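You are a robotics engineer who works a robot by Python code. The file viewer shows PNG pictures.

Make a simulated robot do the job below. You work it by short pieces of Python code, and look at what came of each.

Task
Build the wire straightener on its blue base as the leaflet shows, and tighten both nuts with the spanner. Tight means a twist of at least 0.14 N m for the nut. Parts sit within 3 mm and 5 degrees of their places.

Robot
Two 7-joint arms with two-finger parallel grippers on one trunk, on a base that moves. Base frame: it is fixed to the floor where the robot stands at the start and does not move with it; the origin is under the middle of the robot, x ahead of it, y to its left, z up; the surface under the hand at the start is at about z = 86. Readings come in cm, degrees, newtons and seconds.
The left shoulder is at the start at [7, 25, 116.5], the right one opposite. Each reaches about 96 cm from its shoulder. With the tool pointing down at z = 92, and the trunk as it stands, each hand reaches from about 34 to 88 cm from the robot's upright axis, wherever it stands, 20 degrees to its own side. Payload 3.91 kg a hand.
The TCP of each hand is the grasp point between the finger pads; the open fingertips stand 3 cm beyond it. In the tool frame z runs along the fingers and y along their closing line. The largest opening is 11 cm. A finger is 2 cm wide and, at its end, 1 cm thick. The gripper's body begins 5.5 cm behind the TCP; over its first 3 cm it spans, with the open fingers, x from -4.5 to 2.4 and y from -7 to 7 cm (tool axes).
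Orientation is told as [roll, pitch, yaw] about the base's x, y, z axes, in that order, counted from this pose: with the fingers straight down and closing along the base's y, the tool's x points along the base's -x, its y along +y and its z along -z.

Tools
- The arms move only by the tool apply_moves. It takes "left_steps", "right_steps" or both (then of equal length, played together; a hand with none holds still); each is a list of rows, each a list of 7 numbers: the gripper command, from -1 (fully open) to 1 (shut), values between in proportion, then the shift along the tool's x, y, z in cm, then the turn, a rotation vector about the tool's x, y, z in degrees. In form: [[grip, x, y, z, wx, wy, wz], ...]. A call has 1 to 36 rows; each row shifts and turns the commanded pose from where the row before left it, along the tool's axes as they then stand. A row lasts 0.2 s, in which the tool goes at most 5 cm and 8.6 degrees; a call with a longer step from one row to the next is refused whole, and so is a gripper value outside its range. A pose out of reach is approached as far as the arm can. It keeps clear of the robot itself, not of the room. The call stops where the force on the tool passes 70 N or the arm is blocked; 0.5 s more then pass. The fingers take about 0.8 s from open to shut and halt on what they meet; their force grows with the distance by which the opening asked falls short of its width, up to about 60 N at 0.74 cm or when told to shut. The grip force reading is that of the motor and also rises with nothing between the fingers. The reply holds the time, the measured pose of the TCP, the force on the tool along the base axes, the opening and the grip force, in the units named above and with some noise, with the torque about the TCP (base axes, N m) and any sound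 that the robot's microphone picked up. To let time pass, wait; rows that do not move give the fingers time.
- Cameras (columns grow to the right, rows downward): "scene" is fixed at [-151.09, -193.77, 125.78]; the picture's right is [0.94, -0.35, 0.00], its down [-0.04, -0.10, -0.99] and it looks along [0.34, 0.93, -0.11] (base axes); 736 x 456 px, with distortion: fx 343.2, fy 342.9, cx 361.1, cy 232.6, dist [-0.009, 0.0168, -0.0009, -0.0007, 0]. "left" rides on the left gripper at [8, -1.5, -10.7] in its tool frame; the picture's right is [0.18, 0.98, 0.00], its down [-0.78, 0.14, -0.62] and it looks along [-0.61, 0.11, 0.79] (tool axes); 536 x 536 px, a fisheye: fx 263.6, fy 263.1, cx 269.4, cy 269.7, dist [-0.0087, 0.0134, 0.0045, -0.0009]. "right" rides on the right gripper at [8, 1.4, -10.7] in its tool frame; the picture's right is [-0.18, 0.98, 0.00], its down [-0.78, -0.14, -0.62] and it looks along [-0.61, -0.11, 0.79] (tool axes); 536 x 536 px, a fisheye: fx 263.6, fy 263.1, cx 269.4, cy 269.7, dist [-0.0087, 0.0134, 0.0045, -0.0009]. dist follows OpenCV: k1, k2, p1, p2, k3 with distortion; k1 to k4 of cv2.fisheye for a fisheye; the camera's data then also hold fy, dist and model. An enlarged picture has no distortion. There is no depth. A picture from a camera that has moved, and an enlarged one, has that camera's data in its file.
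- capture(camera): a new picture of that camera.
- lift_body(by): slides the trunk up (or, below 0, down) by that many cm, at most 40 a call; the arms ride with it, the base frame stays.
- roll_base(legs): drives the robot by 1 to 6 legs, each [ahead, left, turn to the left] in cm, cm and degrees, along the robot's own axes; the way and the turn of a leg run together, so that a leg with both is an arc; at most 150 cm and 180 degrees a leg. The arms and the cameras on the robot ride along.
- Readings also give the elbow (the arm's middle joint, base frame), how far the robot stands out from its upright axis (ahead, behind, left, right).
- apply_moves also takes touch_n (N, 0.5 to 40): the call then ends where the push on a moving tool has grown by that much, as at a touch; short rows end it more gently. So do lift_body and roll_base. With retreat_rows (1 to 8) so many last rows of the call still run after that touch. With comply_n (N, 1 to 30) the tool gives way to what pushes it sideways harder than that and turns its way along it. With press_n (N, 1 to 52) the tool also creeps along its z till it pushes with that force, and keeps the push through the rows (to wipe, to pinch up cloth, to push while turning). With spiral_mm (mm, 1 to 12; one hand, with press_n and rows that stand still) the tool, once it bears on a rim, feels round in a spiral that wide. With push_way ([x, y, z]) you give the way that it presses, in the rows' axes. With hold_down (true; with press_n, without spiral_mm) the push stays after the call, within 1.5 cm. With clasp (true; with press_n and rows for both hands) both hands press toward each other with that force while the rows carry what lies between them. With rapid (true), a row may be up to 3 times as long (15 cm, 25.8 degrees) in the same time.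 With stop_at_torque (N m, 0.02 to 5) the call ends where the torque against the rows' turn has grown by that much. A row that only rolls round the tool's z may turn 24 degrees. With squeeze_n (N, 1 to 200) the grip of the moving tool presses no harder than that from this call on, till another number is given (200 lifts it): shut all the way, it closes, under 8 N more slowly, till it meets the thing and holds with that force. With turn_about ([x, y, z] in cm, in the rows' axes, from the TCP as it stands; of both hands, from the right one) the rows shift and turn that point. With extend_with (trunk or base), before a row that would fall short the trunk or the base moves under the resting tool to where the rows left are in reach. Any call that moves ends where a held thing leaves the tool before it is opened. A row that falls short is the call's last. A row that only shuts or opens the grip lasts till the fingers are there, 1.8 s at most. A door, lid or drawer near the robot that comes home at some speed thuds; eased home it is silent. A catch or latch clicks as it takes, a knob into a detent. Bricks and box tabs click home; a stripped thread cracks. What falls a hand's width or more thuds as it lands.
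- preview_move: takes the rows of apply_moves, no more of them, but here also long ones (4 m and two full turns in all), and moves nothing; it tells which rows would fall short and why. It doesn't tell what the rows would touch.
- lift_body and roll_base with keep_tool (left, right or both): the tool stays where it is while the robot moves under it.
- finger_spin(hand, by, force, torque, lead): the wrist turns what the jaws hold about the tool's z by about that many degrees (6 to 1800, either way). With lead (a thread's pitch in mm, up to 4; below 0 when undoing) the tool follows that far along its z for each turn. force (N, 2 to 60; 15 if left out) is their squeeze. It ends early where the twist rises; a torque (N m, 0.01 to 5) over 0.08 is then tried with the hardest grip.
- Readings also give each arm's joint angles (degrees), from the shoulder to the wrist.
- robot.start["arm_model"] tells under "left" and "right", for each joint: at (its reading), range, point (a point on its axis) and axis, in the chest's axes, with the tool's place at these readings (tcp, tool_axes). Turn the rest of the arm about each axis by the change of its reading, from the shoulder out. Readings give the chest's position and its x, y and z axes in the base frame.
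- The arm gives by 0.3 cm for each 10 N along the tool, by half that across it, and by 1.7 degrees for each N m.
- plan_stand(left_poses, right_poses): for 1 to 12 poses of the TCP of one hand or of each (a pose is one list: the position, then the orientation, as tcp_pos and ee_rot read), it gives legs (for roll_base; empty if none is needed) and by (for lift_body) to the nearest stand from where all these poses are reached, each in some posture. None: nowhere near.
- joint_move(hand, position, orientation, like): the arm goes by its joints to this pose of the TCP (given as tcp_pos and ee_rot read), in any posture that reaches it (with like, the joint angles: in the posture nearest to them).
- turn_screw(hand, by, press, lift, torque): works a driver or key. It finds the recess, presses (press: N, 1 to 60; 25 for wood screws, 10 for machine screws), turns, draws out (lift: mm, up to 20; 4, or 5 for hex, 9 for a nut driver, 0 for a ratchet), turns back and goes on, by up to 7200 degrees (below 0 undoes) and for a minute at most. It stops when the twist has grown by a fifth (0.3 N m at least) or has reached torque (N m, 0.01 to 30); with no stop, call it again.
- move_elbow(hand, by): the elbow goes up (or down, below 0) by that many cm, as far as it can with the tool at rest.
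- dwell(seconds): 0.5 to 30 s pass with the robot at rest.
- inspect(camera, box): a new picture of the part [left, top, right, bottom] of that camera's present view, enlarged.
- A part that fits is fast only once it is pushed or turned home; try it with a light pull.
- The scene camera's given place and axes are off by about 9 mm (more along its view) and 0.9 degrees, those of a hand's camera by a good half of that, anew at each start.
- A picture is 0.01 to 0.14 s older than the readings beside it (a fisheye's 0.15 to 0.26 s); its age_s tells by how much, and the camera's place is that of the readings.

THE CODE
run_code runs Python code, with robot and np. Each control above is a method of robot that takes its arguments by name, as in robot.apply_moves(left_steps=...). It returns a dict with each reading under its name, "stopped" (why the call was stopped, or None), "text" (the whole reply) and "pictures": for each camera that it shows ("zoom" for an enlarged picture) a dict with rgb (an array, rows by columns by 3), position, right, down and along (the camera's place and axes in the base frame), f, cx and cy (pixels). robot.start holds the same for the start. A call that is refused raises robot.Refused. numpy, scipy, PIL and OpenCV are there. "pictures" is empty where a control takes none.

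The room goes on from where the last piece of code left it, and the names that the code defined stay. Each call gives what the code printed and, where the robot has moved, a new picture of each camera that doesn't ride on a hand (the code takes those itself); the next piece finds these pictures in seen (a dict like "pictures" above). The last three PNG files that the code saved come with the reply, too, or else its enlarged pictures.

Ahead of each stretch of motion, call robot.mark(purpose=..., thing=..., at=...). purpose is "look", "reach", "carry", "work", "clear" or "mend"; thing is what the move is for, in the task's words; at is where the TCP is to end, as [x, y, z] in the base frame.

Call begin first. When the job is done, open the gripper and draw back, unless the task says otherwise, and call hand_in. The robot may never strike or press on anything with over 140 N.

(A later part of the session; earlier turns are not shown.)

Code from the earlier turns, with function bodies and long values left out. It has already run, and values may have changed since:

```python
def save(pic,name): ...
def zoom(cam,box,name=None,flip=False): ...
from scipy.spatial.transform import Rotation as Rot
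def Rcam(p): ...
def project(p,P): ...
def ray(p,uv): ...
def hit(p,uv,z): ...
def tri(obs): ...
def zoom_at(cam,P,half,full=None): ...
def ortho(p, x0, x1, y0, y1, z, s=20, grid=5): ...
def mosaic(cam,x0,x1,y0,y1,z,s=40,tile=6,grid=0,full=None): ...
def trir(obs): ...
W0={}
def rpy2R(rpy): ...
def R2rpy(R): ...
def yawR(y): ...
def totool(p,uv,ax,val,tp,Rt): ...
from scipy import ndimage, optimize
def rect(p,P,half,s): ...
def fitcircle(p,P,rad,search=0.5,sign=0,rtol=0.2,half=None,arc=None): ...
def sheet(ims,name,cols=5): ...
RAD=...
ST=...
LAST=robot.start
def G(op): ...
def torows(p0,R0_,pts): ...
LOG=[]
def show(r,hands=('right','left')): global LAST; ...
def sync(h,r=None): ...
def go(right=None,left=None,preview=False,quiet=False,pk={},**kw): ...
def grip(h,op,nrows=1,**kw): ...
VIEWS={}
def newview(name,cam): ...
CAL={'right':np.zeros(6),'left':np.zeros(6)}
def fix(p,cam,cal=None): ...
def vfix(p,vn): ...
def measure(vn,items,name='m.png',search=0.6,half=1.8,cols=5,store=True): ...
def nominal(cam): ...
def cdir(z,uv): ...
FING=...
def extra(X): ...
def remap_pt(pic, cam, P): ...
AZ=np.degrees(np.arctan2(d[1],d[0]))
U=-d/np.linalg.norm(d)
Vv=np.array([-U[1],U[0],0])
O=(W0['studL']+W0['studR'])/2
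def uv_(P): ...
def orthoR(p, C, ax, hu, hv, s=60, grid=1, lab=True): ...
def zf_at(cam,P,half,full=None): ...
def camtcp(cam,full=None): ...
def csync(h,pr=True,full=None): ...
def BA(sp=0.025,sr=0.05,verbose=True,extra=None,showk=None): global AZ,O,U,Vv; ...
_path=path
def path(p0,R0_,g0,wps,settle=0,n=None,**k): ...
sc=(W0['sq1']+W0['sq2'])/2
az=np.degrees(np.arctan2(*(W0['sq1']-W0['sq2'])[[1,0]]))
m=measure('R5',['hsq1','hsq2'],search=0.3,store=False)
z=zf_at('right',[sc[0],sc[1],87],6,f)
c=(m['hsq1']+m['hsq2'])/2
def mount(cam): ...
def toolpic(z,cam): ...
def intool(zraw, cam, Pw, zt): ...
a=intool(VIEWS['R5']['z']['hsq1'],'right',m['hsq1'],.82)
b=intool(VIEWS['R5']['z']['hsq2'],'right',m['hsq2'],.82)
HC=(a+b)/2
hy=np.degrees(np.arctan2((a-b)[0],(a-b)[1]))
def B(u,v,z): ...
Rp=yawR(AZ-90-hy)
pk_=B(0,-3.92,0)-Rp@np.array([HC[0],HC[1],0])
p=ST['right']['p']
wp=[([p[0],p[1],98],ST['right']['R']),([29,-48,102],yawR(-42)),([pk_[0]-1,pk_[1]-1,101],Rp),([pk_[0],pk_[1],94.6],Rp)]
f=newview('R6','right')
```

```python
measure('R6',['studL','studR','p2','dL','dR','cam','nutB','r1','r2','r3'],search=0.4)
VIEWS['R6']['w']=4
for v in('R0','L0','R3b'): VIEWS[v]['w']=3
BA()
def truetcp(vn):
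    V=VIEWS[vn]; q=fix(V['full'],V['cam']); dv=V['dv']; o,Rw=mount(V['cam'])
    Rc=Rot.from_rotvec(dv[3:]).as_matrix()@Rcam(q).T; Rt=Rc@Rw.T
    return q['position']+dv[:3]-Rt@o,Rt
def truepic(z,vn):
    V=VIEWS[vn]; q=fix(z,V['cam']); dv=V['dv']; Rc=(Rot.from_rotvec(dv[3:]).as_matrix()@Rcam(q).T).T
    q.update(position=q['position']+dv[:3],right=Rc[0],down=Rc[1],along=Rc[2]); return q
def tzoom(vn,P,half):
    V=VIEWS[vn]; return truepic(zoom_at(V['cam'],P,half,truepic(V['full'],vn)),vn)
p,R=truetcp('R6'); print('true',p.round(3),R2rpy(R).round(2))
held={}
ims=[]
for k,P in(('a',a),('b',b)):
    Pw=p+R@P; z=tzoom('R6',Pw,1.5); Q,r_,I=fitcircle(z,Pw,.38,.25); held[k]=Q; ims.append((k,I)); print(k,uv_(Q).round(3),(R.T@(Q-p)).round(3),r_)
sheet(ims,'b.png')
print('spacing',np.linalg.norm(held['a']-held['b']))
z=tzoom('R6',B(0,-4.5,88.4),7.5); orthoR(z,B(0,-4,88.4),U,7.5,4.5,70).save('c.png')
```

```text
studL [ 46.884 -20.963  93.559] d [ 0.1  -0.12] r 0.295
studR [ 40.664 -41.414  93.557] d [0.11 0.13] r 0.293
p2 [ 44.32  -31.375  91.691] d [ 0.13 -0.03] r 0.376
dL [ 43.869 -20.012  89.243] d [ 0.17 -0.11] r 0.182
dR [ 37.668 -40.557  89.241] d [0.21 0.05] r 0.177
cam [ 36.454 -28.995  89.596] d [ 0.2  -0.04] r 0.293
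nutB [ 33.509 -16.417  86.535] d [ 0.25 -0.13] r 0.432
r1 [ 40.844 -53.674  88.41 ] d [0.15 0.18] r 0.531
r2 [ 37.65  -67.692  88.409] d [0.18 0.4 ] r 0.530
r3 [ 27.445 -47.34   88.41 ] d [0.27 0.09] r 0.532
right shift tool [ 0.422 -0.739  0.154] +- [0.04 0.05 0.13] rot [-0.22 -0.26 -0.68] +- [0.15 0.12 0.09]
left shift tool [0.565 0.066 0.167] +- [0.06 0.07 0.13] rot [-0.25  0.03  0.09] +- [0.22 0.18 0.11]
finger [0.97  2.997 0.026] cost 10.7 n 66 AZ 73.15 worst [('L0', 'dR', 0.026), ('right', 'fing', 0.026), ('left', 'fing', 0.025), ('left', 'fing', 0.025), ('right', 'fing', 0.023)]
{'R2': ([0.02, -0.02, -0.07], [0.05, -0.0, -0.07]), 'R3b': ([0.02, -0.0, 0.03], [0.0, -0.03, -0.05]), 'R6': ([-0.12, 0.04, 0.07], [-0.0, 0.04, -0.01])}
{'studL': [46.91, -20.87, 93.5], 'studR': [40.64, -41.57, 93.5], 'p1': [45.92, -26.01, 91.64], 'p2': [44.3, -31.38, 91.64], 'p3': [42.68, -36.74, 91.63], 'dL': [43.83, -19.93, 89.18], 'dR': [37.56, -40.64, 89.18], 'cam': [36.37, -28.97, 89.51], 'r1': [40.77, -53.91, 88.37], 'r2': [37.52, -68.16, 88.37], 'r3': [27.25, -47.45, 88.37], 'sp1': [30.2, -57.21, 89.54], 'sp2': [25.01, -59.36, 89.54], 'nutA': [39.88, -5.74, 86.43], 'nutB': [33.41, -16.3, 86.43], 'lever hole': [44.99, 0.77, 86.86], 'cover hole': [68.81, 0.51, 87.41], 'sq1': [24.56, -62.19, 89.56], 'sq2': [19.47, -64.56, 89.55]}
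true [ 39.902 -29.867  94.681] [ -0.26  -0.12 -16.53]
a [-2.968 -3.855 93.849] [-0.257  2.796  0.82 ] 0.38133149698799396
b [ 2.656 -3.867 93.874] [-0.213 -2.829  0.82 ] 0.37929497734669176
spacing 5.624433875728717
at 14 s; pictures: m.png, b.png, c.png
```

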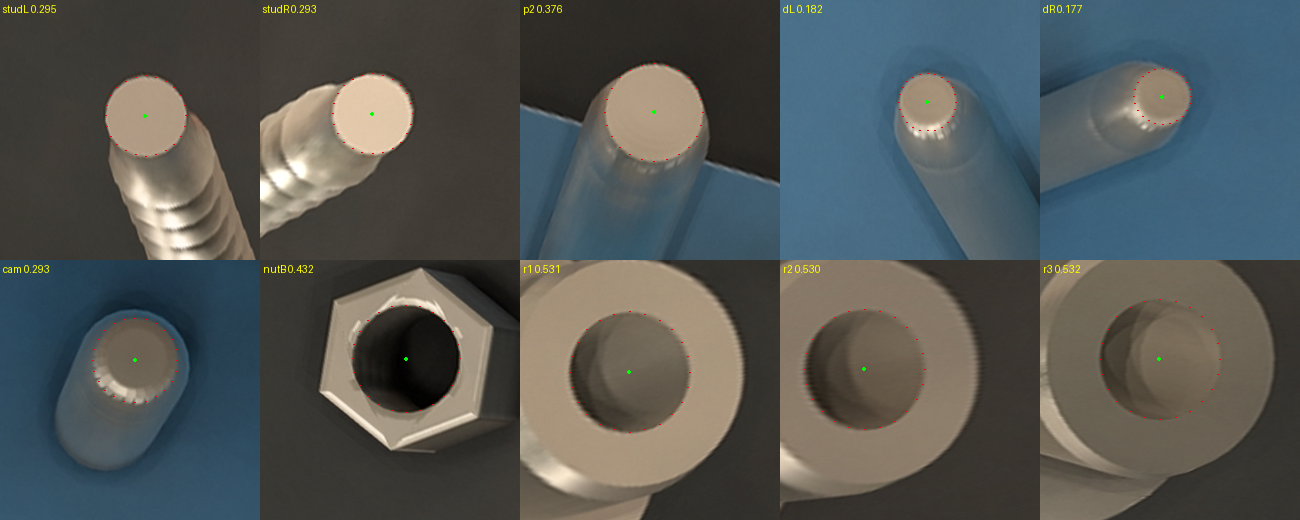

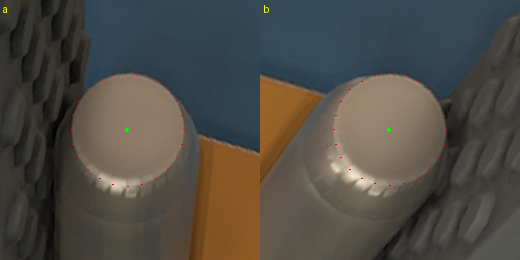

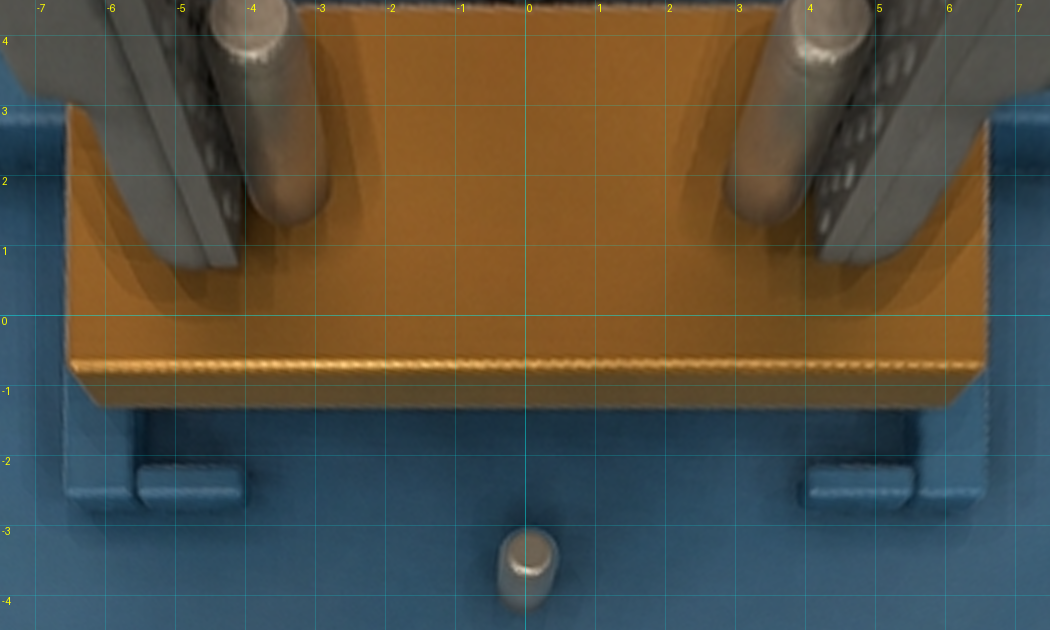

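```python
ST['right']['p'],ST['right']['R']=p,R
c=(held['a']+held['b'])/2; d=B(0,-3.83,0)-c; d[2]=0
Rn=yawR(R2rpy(R)[2]+0.1)
q=p+d+ (R-Rn)@np.array([0,0,0.82])*[1,1,0]
print(d,q)
go(right=[([q[0],q[1],93.9],Rn),([q[0],q[1],91.8],Rn)],pk=dict(v=0.5,blend=0.2,ease=1),touch_n=6)
print([l for l in LAST['text'].split('\n') if not l.startswith('left')][:3])
```

```text
[-0.01577521 -0.15824004  0.        ] [ 39.88629994 -30.02893559  94.68080604]
stopped: stopped in row 6 (right hand): the force on the tool changed by as much as was asked; the commanded pose now lies on the row's line, as far along as the tool got t 15.8
right pos [39.75, -30.33, 92.98] rot [0.1, 0.1, -16.5] F [0.7, 0.2, -5.4] T [0.02, 0.0, 0.0] open 6.56 gf 35.2 
   q [44.4, 66.4, -46.8, 135.3, 78.3, -101.6, 77.6] elbow [19.83, -61.27, 105.3] cmd [ 39.75 -30.33  92.98] [  0.1   0.1 -16.5]
['clock: 15.8', 'right_tcp_pos: [39.75, -30.33, 92.98]', 'right_ee_rot: [0.1, 0.1, -16.5]']
at 16 s; pictures: scene
```

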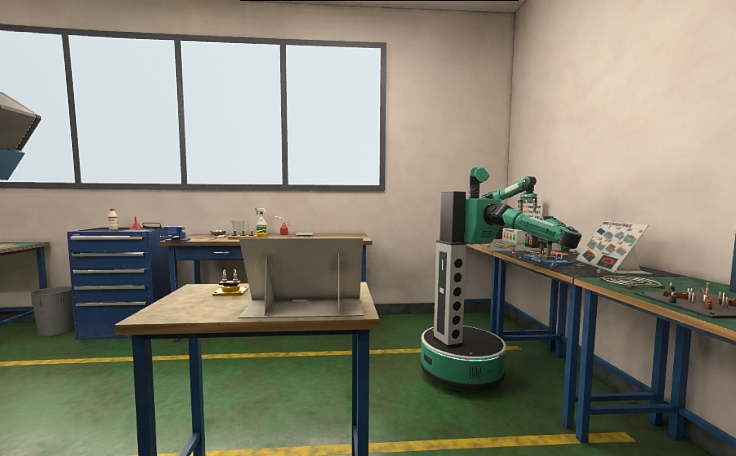

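```python
def locate(vn,items,sp=0.15,sr=0.2,name='m.png',search=0.35,pr=True):
    V=VIEWS[vn]
    import io,contextlib
    with contextlib.redirect_stdout(io.StringIO()): measure(vn,items,name=name,search=search)
    V['w']=4
    return pnp(vn,sp,sr,pr)
def pnp(vn,sp=0.15,sr=0.2,pr=True):
    V=VIEWS[vn]; q=fix(V['full'],V['cam']); ks=list(V['obs']); X=np.array([W0[k] for k in ks]); ds=np.array([V['obs'][k] for k in ks])
    def res(x,det=False):
        Rw=Rot.from_rotvec(x[3:]).as_matrix()@Rcam(q).T; a=(X-q['position']-x[:3])@Rw; L=np.linalg.norm(a,axis=1)[:,None]; e=np.cross(a/L,ds)*L
        return np.linalg.norm(e,axis=1) if det else np.r_[(e/0.02).ravel(),x[:3]/sp,x[3:]/np.radians(sr)]
    s=optimize.least_squares(res,np.zeros(6),loss='soft_l1',f_scale=2,x_scale='jac'); V['dv']=s.x
    p,R=truetcp(vn)
    if pr: print('res',dict(zip(ks,res(s.x,True).round(3).tolist())),'dv',s.x[:3].round(2),np.degrees(s.x[3:]).round(2),'\ntrue tcp',p.round(3),R2rpy(R).round(2),'uv',uv_(p).round(3))
    return p,R
def heldcircles(vn,pts,name='b.png',search=.25):
    p,R=truetcp(vn); out={}; ims=[]
    for k,(P,rad) in pts.items():
        Pw=p+R@np.array(P); z=tzoom(vn,Pw,rad+1.1); Q,r_,I=fitcircle(z,Pw,rad,search); out[k]=Q; ims.append((k,I)); print(k,'uv',uv_(Q).round(3),'tool',(R.T@(Q-p)).round(3),'r',round(r_,3))
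    sheet(ims,name); return out
f=newview('R7','right')
p,R=locate('R7',['studL','studR','p2','dL','dR','cam'])
held=heldcircles('R7',dict(a=(a,.38),b=(b,.38)))
z=tzoom('R7',B(0,-4.5,88.4),7.5); orthoR(z,B(0,-4,88.4),U,7.5,4.5,70).save('c.png')
```

```text
res {'studL': 0.02, 'studR': 0.263, 'p2': 0.018, 'dL': 0.008, 'dR': 0.046, 'cam': 0.088} dv [-0.02  0.02  0.12] [0.04 0.13 0.01] 
true tcp [ 39.786 -30.332  93.113] [  0.13   0.44 -16.45] uv [ 0.304 -4.073 93.113]
a uv [-2.491 -3.849 92.297] tool [-0.25   2.792  0.82 ] r 0.38
b uv [ 3.127 -3.846 92.285] tool [-0.213 -2.827  0.82 ] r 0.379
at 16 s; pictures: m.png, b.png, c.png
```

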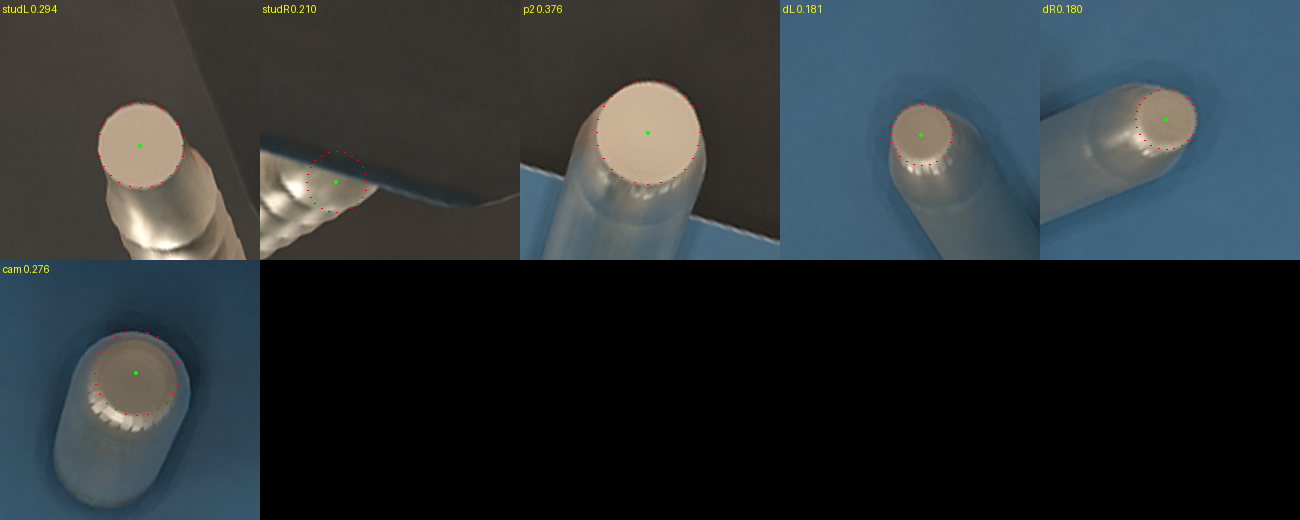

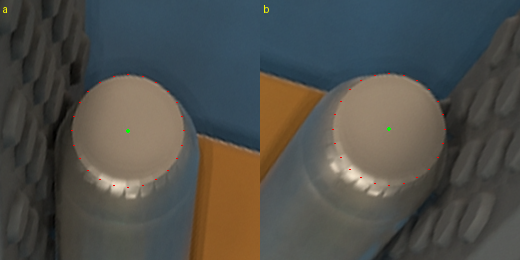

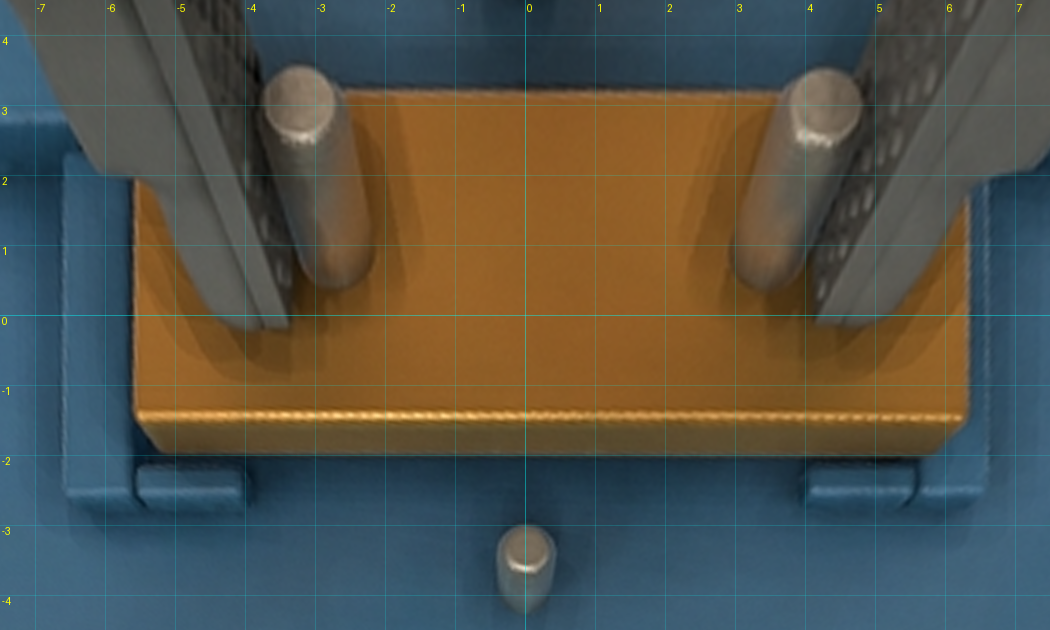

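```python
VIEWS['R7']['obs'].pop('studR'); VIEWS['R7']['obs'].pop('cam'); p,R=pnp('R7')
held=heldcircles('R7',dict(a=(a,.38),b=(b,.38)))
ST['right']['p'],ST['right']['R']=p,R
c=(held['a']+held['b'])/2; d=B(0,-3.83,0)-c; d[2]=0; print(d)
go(right=[(p+d,R)],pk=dict(v=0.3,ease=0,settle=2))
f=newview('R8','right')
p,R=locate('R8',['studL','p2','dL','dR'])
held=heldcircles('R8',dict(a=(a,.38),b=(b,.38)))
z=tzoom('R8',B(0,-4.5,88.4),7.5); orthoR(z,B(0,-4,88.4),U,7.5,4.5,70).save('c.png')
```

```text
res {'studL': 0.007, 'p2': 0.004, 'dL': 0.005, 'dR': 0.005} dv [-0.06  0.01  0.08] [ 0.11 -0.03 -0.09] 
true tcp [ 39.766 -30.336  93.096] [  0.24   0.3  -16.54] uv [ 0.314 -4.091 93.096]
a uv [-2.483 -3.86  92.286] tool [-0.25   2.792  0.82 ] r 0.38
b uv [ 3.136 -3.867 92.263] tool [-0.213 -2.827  0.82 ] r 0.379
[0.12659091 0.30279248 0.        ]
stopped: None t 16.8
right pos [39.8, -29.99, 93.09] rot [0.1, 0.1, -16.5] F [0.3, -0.4, -5.8] T [0.02, 0.0, 0.02] open 6.56 gf 35.2 
   q [44.7, 65.7, -47.0, 135.3, 78.2, -102.1, 78.1] elbow [20.57, -60.78, 104.78] cmd [ 39.89 -30.03  93.1 ] [  0.2   0.3 -16.5]
res {'studL': 0.007, 'p2': 0.007, 'dL': 0.005, 'dR': 0.006} dv [-0.05 -0.03  0.03] [ 0.05  0.02 -0.14] 
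true tcp [ 39.823 -29.956  93.147] [  0.24   0.17 -16.5 ] uv [-6.7000e-02 -4.1470e+00  9.3147e+01]
a uv [-2.866 -3.918 92.338] tool [-0.249  2.794  0.82 ] r 0.38
b uv [ 2.755 -3.92  92.315] tool [-0.212 -2.827  0.82 ] r 0.38
at 17 s; pictures: scene, m.png, b.png, c.png
```

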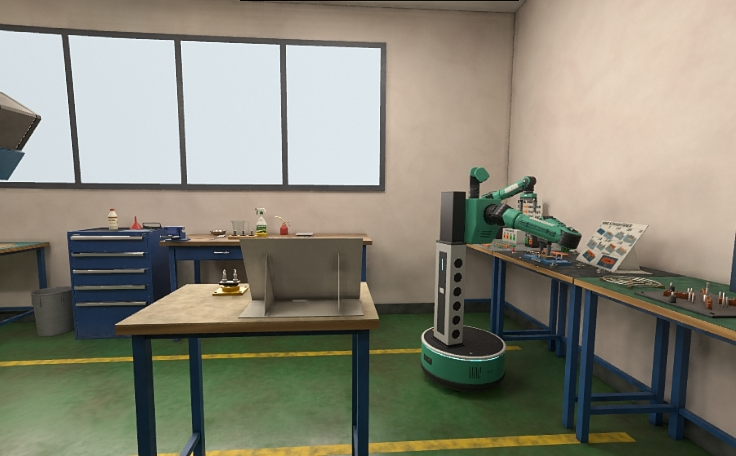

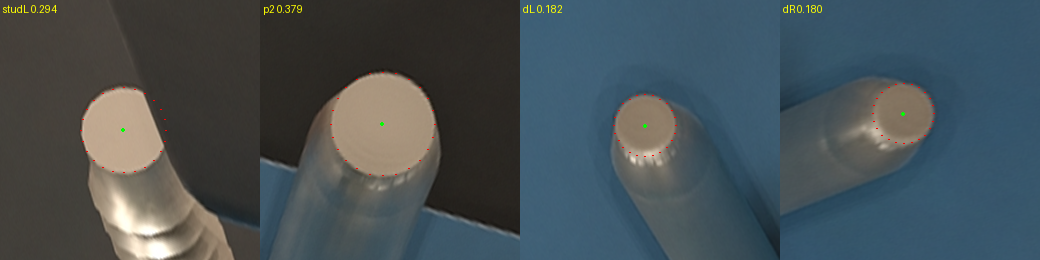

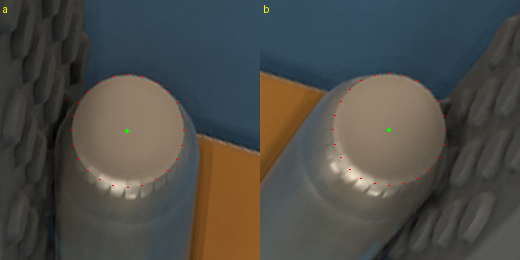

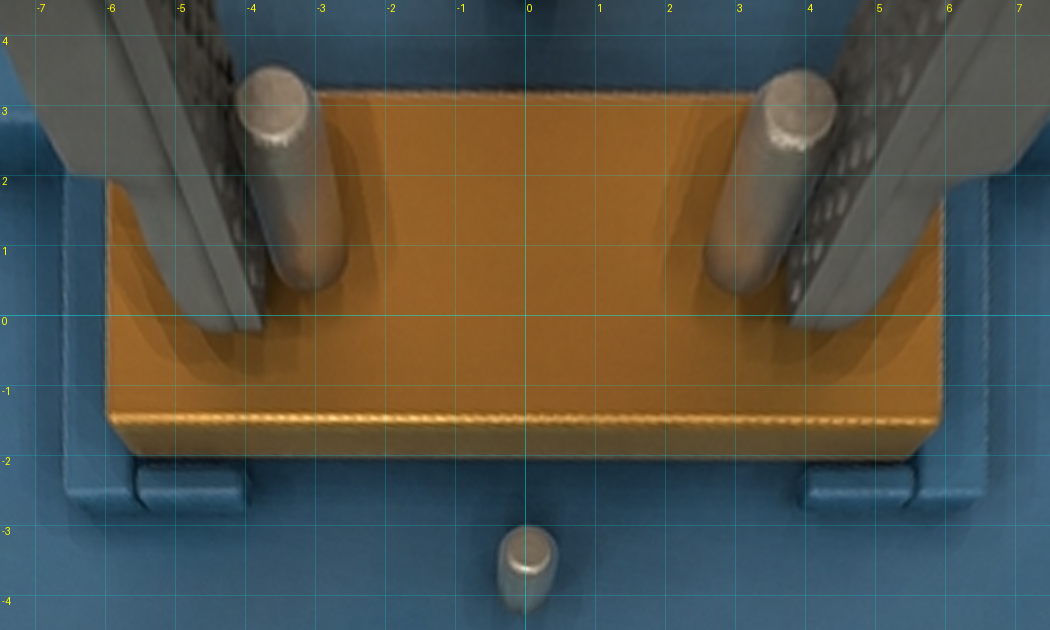

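```python
ST['right']['p'],ST['right']['R']=p,R
q=p+0.06*Vv+0.02*U; q[2]=91.8
go(right=[(q,R)],pk=dict(v=0.25,ease=0),touch_n=7)
f=newview('R9','right')
p,R=locate('R9',['p2','dL','dR','cam'])
held=heldcircles('R9',dict(a=(a,.38),b=(b,.38)))
z=tzoom('R9',B(0,-4.5,88.4),7.5); orthoR(z,B(0,-4,88.4),U,7.5,4.5,70).save('c.png')
```

```text
stopped: stopped in row 3 (right hand): the force on the tool changed by as much as was asked; the commanded pose now lies on the row's line, as far along as the tool got t 18.0
right pos [39.86, -29.88, 93.04] rot [0.1, 0.1, -16.5] F [-0.6, -0.6, -4.9] T [0.0, 0.03, 0.0] open 6.56 gf 35.0 
   q [44.7, 65.5, -47.0, 135.3, 78.1, -102.2, 78.2] elbow [20.82, -60.59, 104.9] cmd [ 39.86 -29.88  93.04] [  0.1   0.1 -16.5]
res {'p2': 0.01, 'dL': 0.013, 'dR': 0.013, 'cam': 0.057} dv [-0.12  0.03  0.2 ] [-0.07 -0.11 -0.  ] 
true tcp [ 39.823 -29.867  93.085] [  0.25   0.19 -16.48] uv [-0.152 -4.172 93.085]
a uv [-2.949 -3.942 92.276] tool [-0.251  2.792  0.82 ] r 0.38
b uv [ 2.67  -3.942 92.252] tool [-0.215 -2.827  0.82 ] r 0.38
at 18 s; pictures: scene, m.png, b.png, c.png
```

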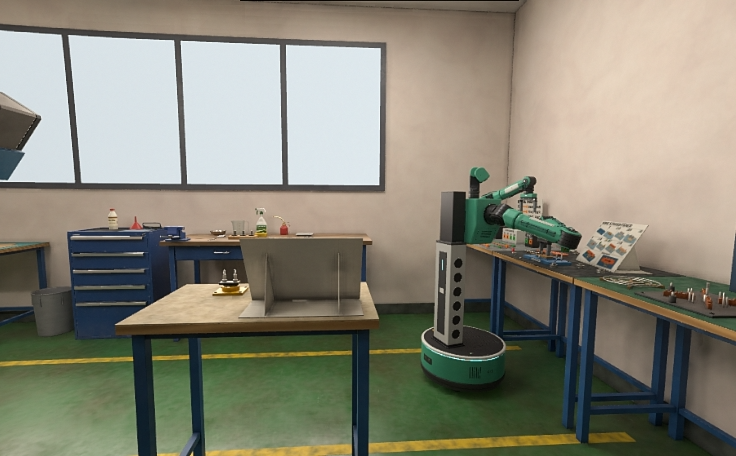

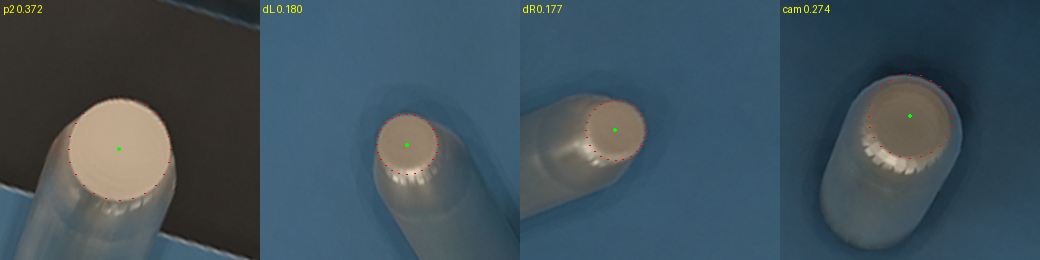

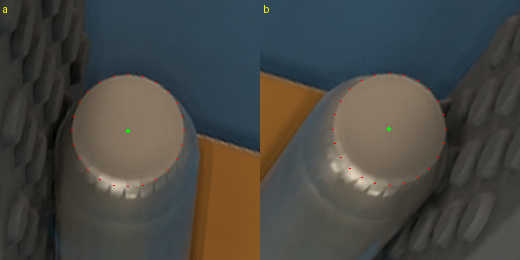

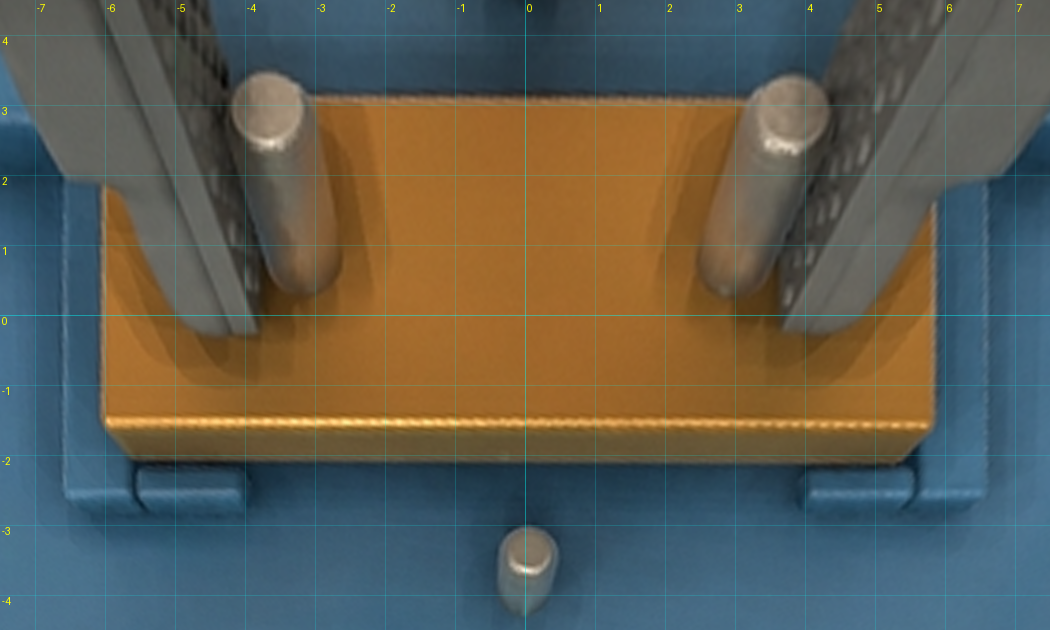

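```python
def short(r):
    print(' | '.join(l for l in r['text'].split('\n') if not any(l.startswith(s) for s in('left','right_','clock','trunk','robot x','stands','chest'))))
def spiral(h,press=10,mm=3,nrows=2,**kw):
    r=robot.apply_moves(**{h+'_steps':[[ST[h]['g'],0,0,0,0,0,0]]*nrows},press_n=press,spiral_mm=mm,**kw); sync(h,r); show(r,(h,)); short(r); LOG.append(r); return r
ST['right']['p'],ST['right']['R']=p,R
go(right=[(p+0.13*U+0.09*Vv,R)],pk=dict(v=0.3,ease=0))
r=spiral('right',10,3)
```

```text
stopped: None t 18.6
right pos [39.8, -30.04, 93.1] rot [0.1, 0.1, -16.5] F [-0.2, 0.4, -5.9] T [-0.01, -0.01, 0.0] open 6.56 gf 35.4 
   q [44.6, 65.8, -46.9, 135.3, 78.2, -102.0, 78.0] elbow [20.33, -60.91, 104.62] cmd [ 39.87 -30.02  93.08] [  0.2   0.2 -16.5]
stopped: stopped in row 2 (right hand): it sank and bears again, or is held from two sides; the commanded pose is now the measured one t 23.6
right pos [39.88, -30.05, 92.43] rot [0.2, 0.1, -16.3] F [-0.5, 0.5, -2.8] T [0.01, -0.03, -0.01] open 6.56 gf 35.0 
   q [43.7, 65.9, -47.3, 134.9, 76.9, -101.2, 77.2] elbow [20.14, -61.08, 104.77] cmd [ 39.88 -30.05  92.43] [  0.2   0.1 -16.3]
right joints allow a turn about the tool's z of: [100.0, -250.0] | the right tool went since the first touch: [0.08, -0.12, -0.67] | stopped in row 2 (right hand): it sank and bears again, or is held from two sides; the commanded pose is now the measured one
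at 24 s; pictures: scene
```

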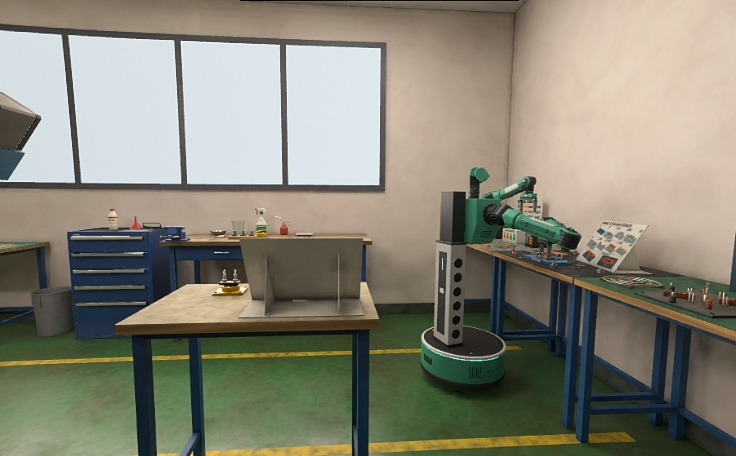

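```python
Ry=yawR(AZ-90)
robot.mark(purpose='clear',thing='slider with two pins',at=[39.9,-30.0,98.5])
grip('right',7.5)
p=ST['right']['p'].copy(); r1=W0['r1']
robot.mark(purpose='reach',thing='first roller',at=[float(r1[0]),float(r1[1]),89.3])
wp=[([p[0],p[1],100],Ry,G(7.5)),([r1[0],r1[1],100.5],Ry,G(6)),([r1[0],r1[1],93.5],Ry,G(6))]
go(right=wp,pk=dict(v=3.5,blend=3,settle=2))
f=newview('R10','right'); save(f,'a.png')
p,R=locate('R10',['r1','r3','r2','dR','studR'])
z=tzoom('R10',[r1[0],r1[1],87.3],2.6); orthoR(z,[r1[0],r1[1],87.5],U,3.2,3.2,110,0.5).save('c.png')
```

```text
stopped: None t 24.1
right pos [39.93, -30.02, 92.44] rot [0.2, 0.1, -16.3] F [-0.3, -0.4, 0.1] T [0.04, 0.01, 0.01] open 7.56 gf 0.0 
   q [43.7, 65.8, -47.3, 134.8, 76.9, -101.2, 77.2] elbow [20.32, -60.62, 104.83] cmd [ 39.88 -30.05  92.43] [  0.2   0.1 -16.3]
stopped: None t 27.2
right pos [40.59, -54.24, 93.37] rot [-0.2, -0.1, -17.1] F [-0.3, 0.6, -0.3] T [-0.02, -0.01, -0.01] open 6.04 gf 0.0 
   q [40.2, 97.5, -50.5, 116.0, 90.4, -78.4, 37.8] elbow [5.79, -64.87, 120.08] cmd [ 40.77 -53.91  93.5 ] [  0.    0.  -16.9]
res {'r1': 0.006, 'r3': 0.01, 'r2': 0.005, 'dR': 0.006, 'studR': 0.002} dv [-0.04 -0.08  0.11] [-0.01  0.05  0.05] 
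true tcp [ 40.6   -54.311  93.456] [ -0.21   0.05 -17.16] uv [23.018  3.656 93.456]
at 27 s; pictures: scene, a.png, m.png, c.png
```

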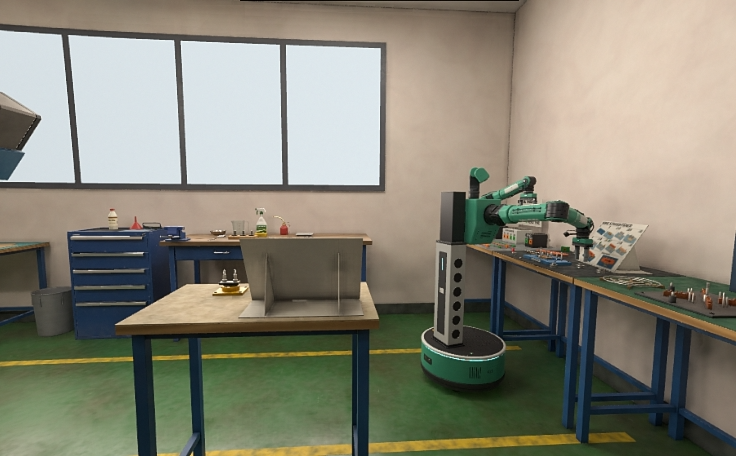

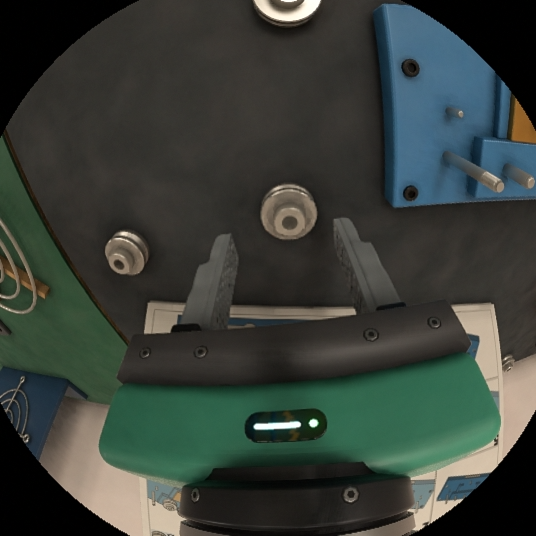

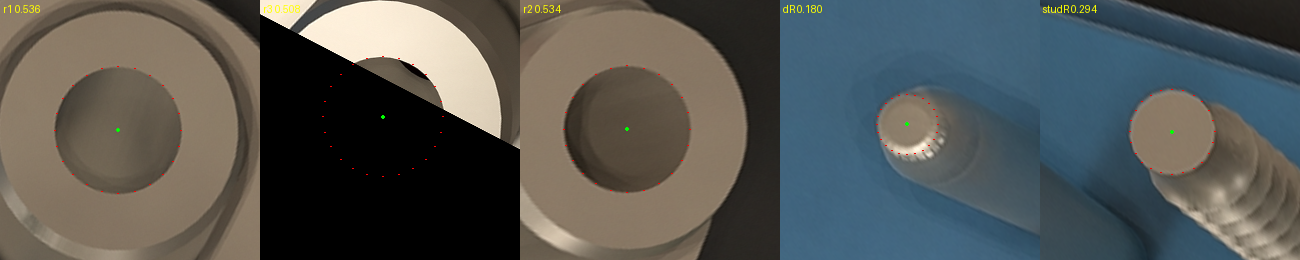

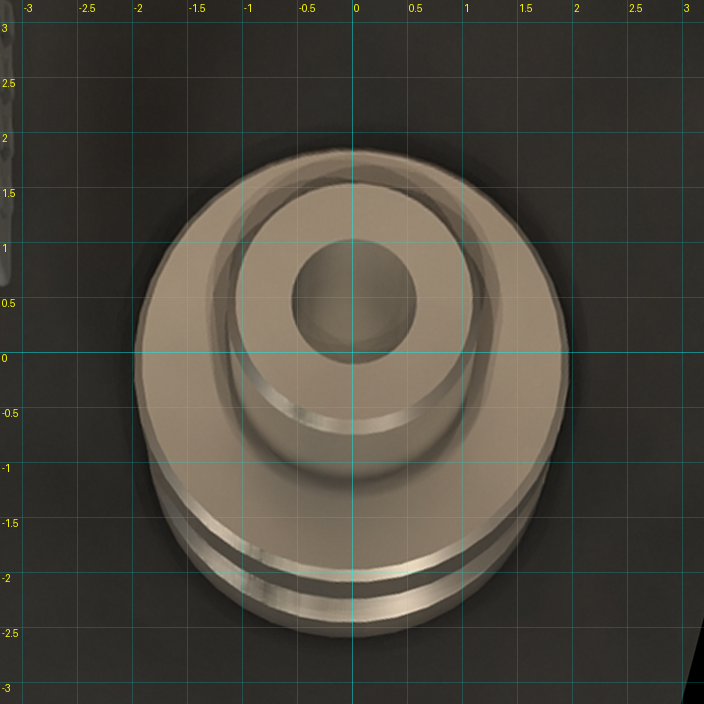

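```python
VIEWS['R10']['obs'].pop('r3')
def setstate(h,p,R): ST[h]['p'],ST[h]['R']=np.array(p,float),R
def toolcircle(cam,P,rad,search=.3,full=None,**kw):
    # fit a circle in the tool frame, on the plane tool z = P[2]
    full=full or robot.capture(camera=cam)['pictures'][cam]
    z=toolpic(zoom_at(cam,P,rad+search+.8,toolpic(full,cam)),cam)
    return fitcircle(z,P,rad,search,**kw)
setstate('right',p,R)
go(right=[([r1[0],r1[1],89.3],Ry,G(5.5))],pk=dict(v=2.0,settle=1))
Q,r_,I=toolcircle('right',[0,0,0.93],.535,.5); print(Q.round(3),r_); I.save('b.png')
if np.hypot(*Q[:2])<0.5 and abs(r_-.535)<.03:
    grip('right',None,squeeze_n=35)
    Q,r_,I=toolcircle('right',[Q[0],0,LAST['right_tcp_pos'][2]-88.4],.535,.3); print(Q.round(3),r_); I.save('b.png')
save(robot.capture(camera='right')['pictures']['right'],'a.png')
```

```text
stopped: None t 28.8
right pos [40.92, -53.65, 89.21] rot [0.2, -0.3, -16.6] F [-0.1, -0.1, 0.5] T [-0.01, 0.0, -0.03] open 5.57 gf 0.0 
   q [37.4, 95.1, -53.0, 115.5, 86.8, -73.8, 38.9] elbow [6.74, -65.06, 118.91] cmd [ 40.77 -53.91  89.3 ] [  0.    0.  -16.9]
[-0.014 -0.405  0.93 ] 0.5372486960770202
stopped: None t 29.8
right pos [40.98, -53.4, 89.32] rot [0.4, -0.2, -16.6] F [-0.4, -0.2, 0.7] T [-0.05, -0.03, -0.03] open 3.96 gf 35.2 
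   q [37.4, 95.0, -52.9, 115.3, 87.1, -74.0, 38.7] elbow [6.95, -64.88, 118.47] cmd [ 40.77 -53.91  89.3 ] [  0.    0.  -16.9]
[0.045 0.001 0.92 ] 0.5379897965745384
at 30 s; pictures: scene, b.png, a.png
```

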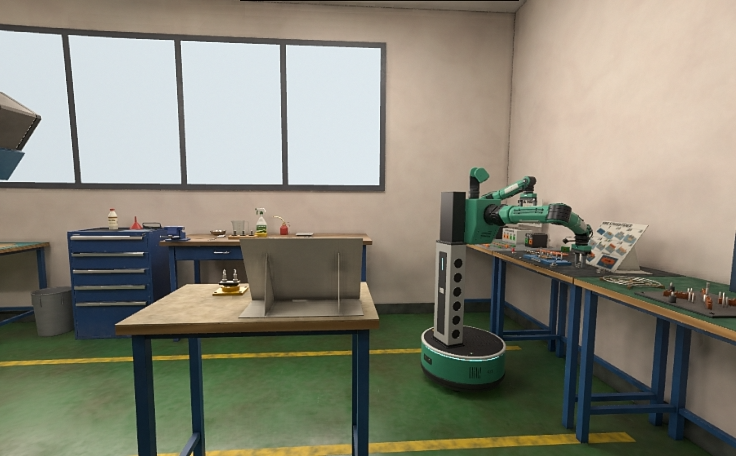

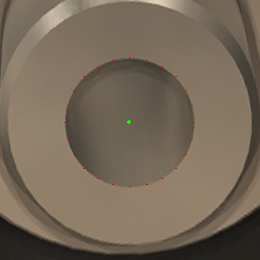

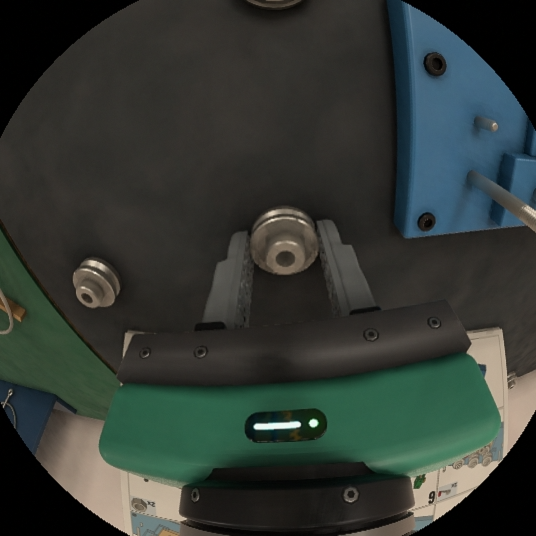

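```python
setstate('right',[40.94,-53.51,89.34],rpy2R([0.21,-0.05,-16.54]))
HQ=Q.copy()
def over(P,R,HQ,z):
    q=np.array(P,float)-R@np.array([HQ[0],HQ[1],0]); q[2]=z; return q
t=over(W0['p1'],Ry,HQ,96.0); p=ST['right']['p'].copy()
robot.mark(purpose='carry',thing='first roller',at=[float(t[0]),float(t[1]),92.3])
go(right=[([p[0],p[1],100],Ry),([t[0],t[1],101],Ry),(t,Ry)],pk=dict(v=3.5,blend=3,ease=3,settle=2))
f=newview('R11','right'); save(f,'a.png')
W0['fp1']=B(-2.8,-3.85,91.63); W0['fp2']=B(2.8,-3.85,91.63); RAD['fp1']=RAD['fp2']=.376
p,R=locate('R11',['studL','studR','p3','dL','dR','nutB'])
print(measure('R11',['fp1','fp2'],store=False,name='b.png'))
Q,r_,I=toolcircle('right',HQ,.535,.3,f); print(Q.round(3),r_)
print('bore offset',(p+R@Q-W0['p1']).round(3),'true-read',(p-LAST['right_tcp_pos']).round(3),'read-cmd',(LAST['right_tcp_pos']-ST['right']['p']).round(3))
```

```text
stopped: None t 33.6
right pos [46.09, -26.11, 95.9] rot [-0.1, 0.0, -17.0] F [-0.5, -0.6, -1.9] T [-0.01, -0.01, 0.01] open 3.92 gf 35.7 
   q [67.0, 57.9, -65.6, 125.8, 82.6, -100.7, 81.6] elbow [28.22, -58.22, 108.64] cmd [ 45.97 -26.02  96.  ] [  0.    0.  -16.9]
res {'studL': 0.004, 'studR': 0.006, 'p3': 0.007, 'dL': 0.01, 'dR': 0.006, 'nutB': 0.004} dv [-0.14  0.13  0.09] [-0.05  0.02 -0.17] 
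true tcp [ 46.113 -25.962  95.978] [ -0.08   0.02 -17.08] uv [-5.712  0.715 95.978]
fp1 [ 41.093 -27.533  91.63 ] d [ 0.19 -0.11] r 0.424
fp2 [ 39.448 -32.872  91.63 ] d [ 0.17 -0.09] r 0.384
{'fp1': array([ 41.0928174 , -27.53318733,  91.63      ]), 'fp2': array([ 39.44807366, -32.87176238,  91.63      ])}
[ 0.044 -0.006  0.92 ] 0.537036048445836
bore offset [0.144 0.054 3.421] true-read [0.023 0.148 0.078] read-cmd [ 0.123 -0.086 -0.1  ]
at 34 s; pictures: scene, a.png, m.png, b.png
```

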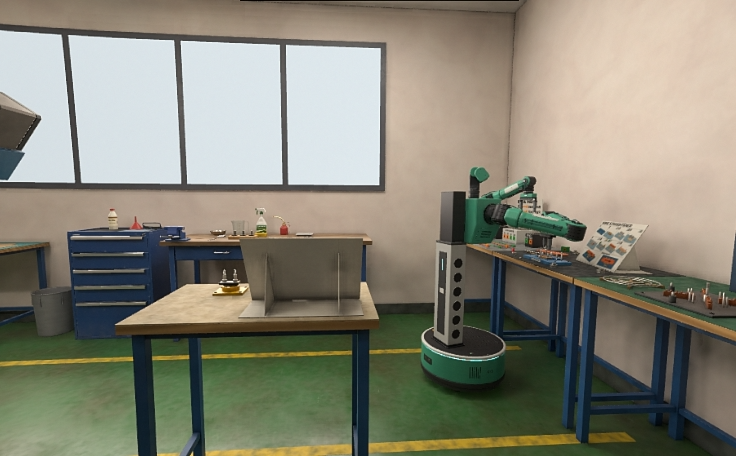

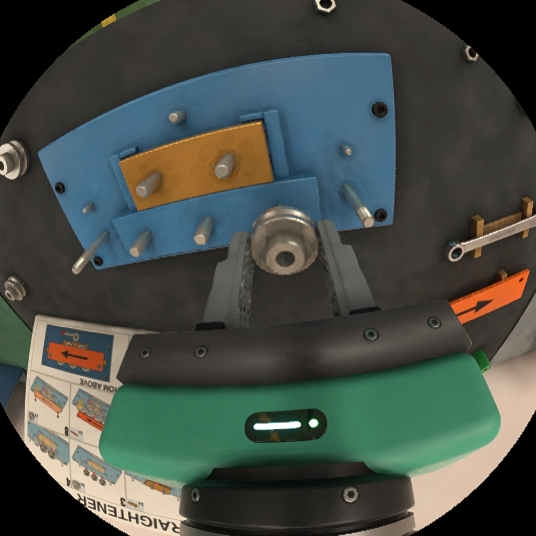

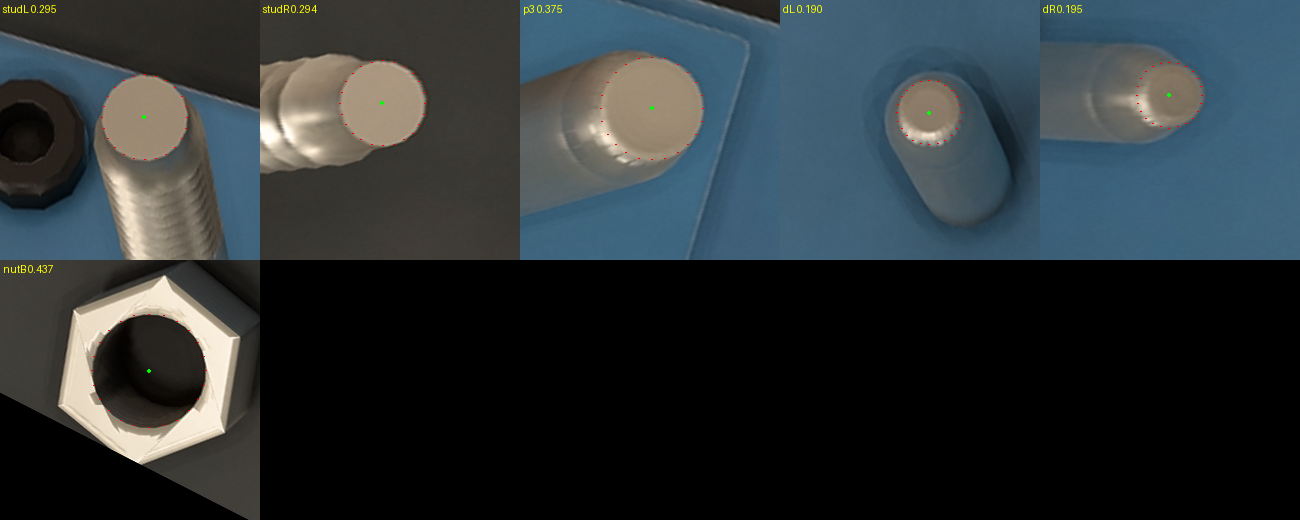

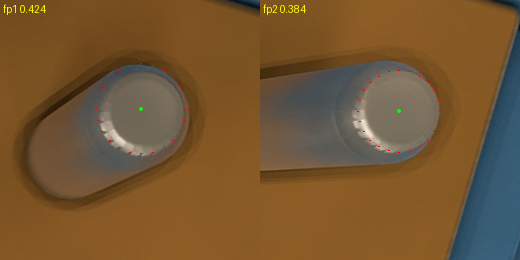

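```python
def lower(h,off,z1,z2,touch=8,k=0.5,v=0.45,R=None):
    trk=np.array(LAST[h+'_tcp_pos'])-ST[h]['p']
    q=ST[h]['p']-(np.array(off)-k*trk); R=ST[h]['R'] if R is None else R
    return go(**{h:[([q[0],q[1],z1],R),([q[0],q[1],z2],R)]},pk=dict(v=v,blend=0.15,ease=0),touch_n=touch)
r=lower('right',p+R@Q-W0['p1'],95.3,91.9)
```

```text
stopped: stopped in row 4 (right hand): the force on the tool changed by as much as was asked; the commanded pose now lies on the row's line, as far along as the tool got t 35.0
right pos [45.95, -26.23, 95.12] rot [-0.1, 0.1, -17.0] F [0.2, 0.4, -0.9] T [0.04, 0.02, -0.02] open 3.92 gf 35.2 
   q [66.1, 58.3, -65.9, 125.9, 81.8, -99.9, 81.3] elbow [27.81, -57.97, 108.3] cmd [ 45.95 -26.23  95.12] [ -0.1   0.1 -17. ]
at 35 s; pictures: scene
```

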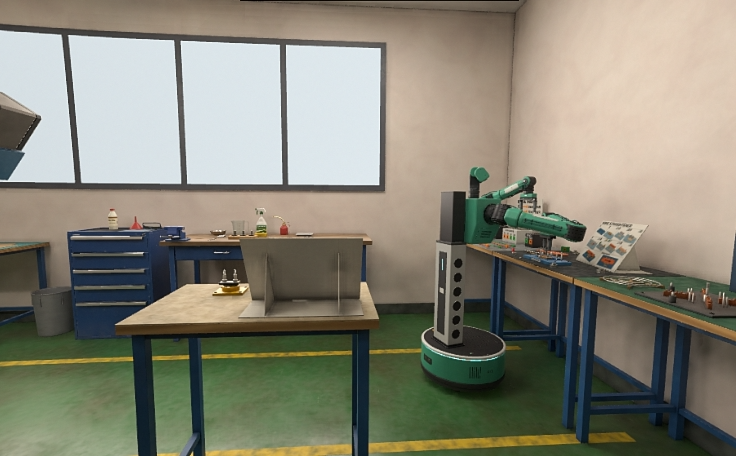

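```python
f=newview('R12','right')
p,R=locate('R12',['studL','studR','p3','dL','dR'])
Q,r_,I=toolcircle('right',HQ,.535,.3,f); print(Q.round(3),r_)
print('bore offset',(p+R@Q-W0['p1']).round(3))
r=spiral('right',8,3)
f=newview('R13','right'); save(f,'a.png')
p,R=locate('R13',['studL','p3','dL','dR'])
Q,r_,I=toolcircle('right',HQ,.535,.3,f); print(Q.round(3),r_); I.save('b.png')
print('bore offset',(p+R@Q-W0['p1']).round(3))
```

```text
res {'studL': 0.004, 'studR': 0.004, 'p3': 0.008, 'dL': 0.006, 'dR': 0.007} dv [-0.13  0.02  0.08] [-0.06  0.1   0.03] 
true tcp [ 46.04  -26.101  95.118] [ -0.03   0.15 -17.05] uv [-5.558  0.686 95.118]
[ 0.042 -0.006  0.92 ] 0.5368091983346811
bore offset [ 0.072 -0.084  2.561]
stopped: stopped in row 2 (right hand): it sank and bears again, or is held from two sides; the commanded pose is now the measured one t 42.3
right pos [45.91, -25.95, 92.51] rot [-0.4, -0.2, -17.3] F [-0.6, -3.0, -0.9] T [-0.04, 0.01, -0.02] open 3.92 gf 34.7 
   q [63.3, 57.9, -67.1, 125.6, 78.1, -98.2, 81.3] elbow [27.85, -57.81, 107.11] cmd [ 45.91 -25.95  92.51] [ -0.4  -0.2 -17.3]
right joints allow a turn about the tool's z of: [90.0, -250.0] | the right tool went since the first touch: [0.01, 0.11, 0.05] | stopped in row 2 (right hand): it sank and bears again, or is held from two sides; the commanded pose is now the measured one
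res {'studL': 0.008, 'p3': 0.004, 'dL': 0.004, 'dR': 0.002} dv [ 0.05 -0.08  0.01] [ 0.05 -0.02 -0.03] 
true tcp [ 45.974 -25.997  92.54 ] [ -0.37  -0.18 -17.34] uv [-5.638  0.593 92.54 ]
[ 0.027 -0.022  0.92 ] 0.5366192908664389
bore offset [ 0.019 -0.006 -0.017]
at 42 s; pictures: scene, a.png, m.png, b.png
```

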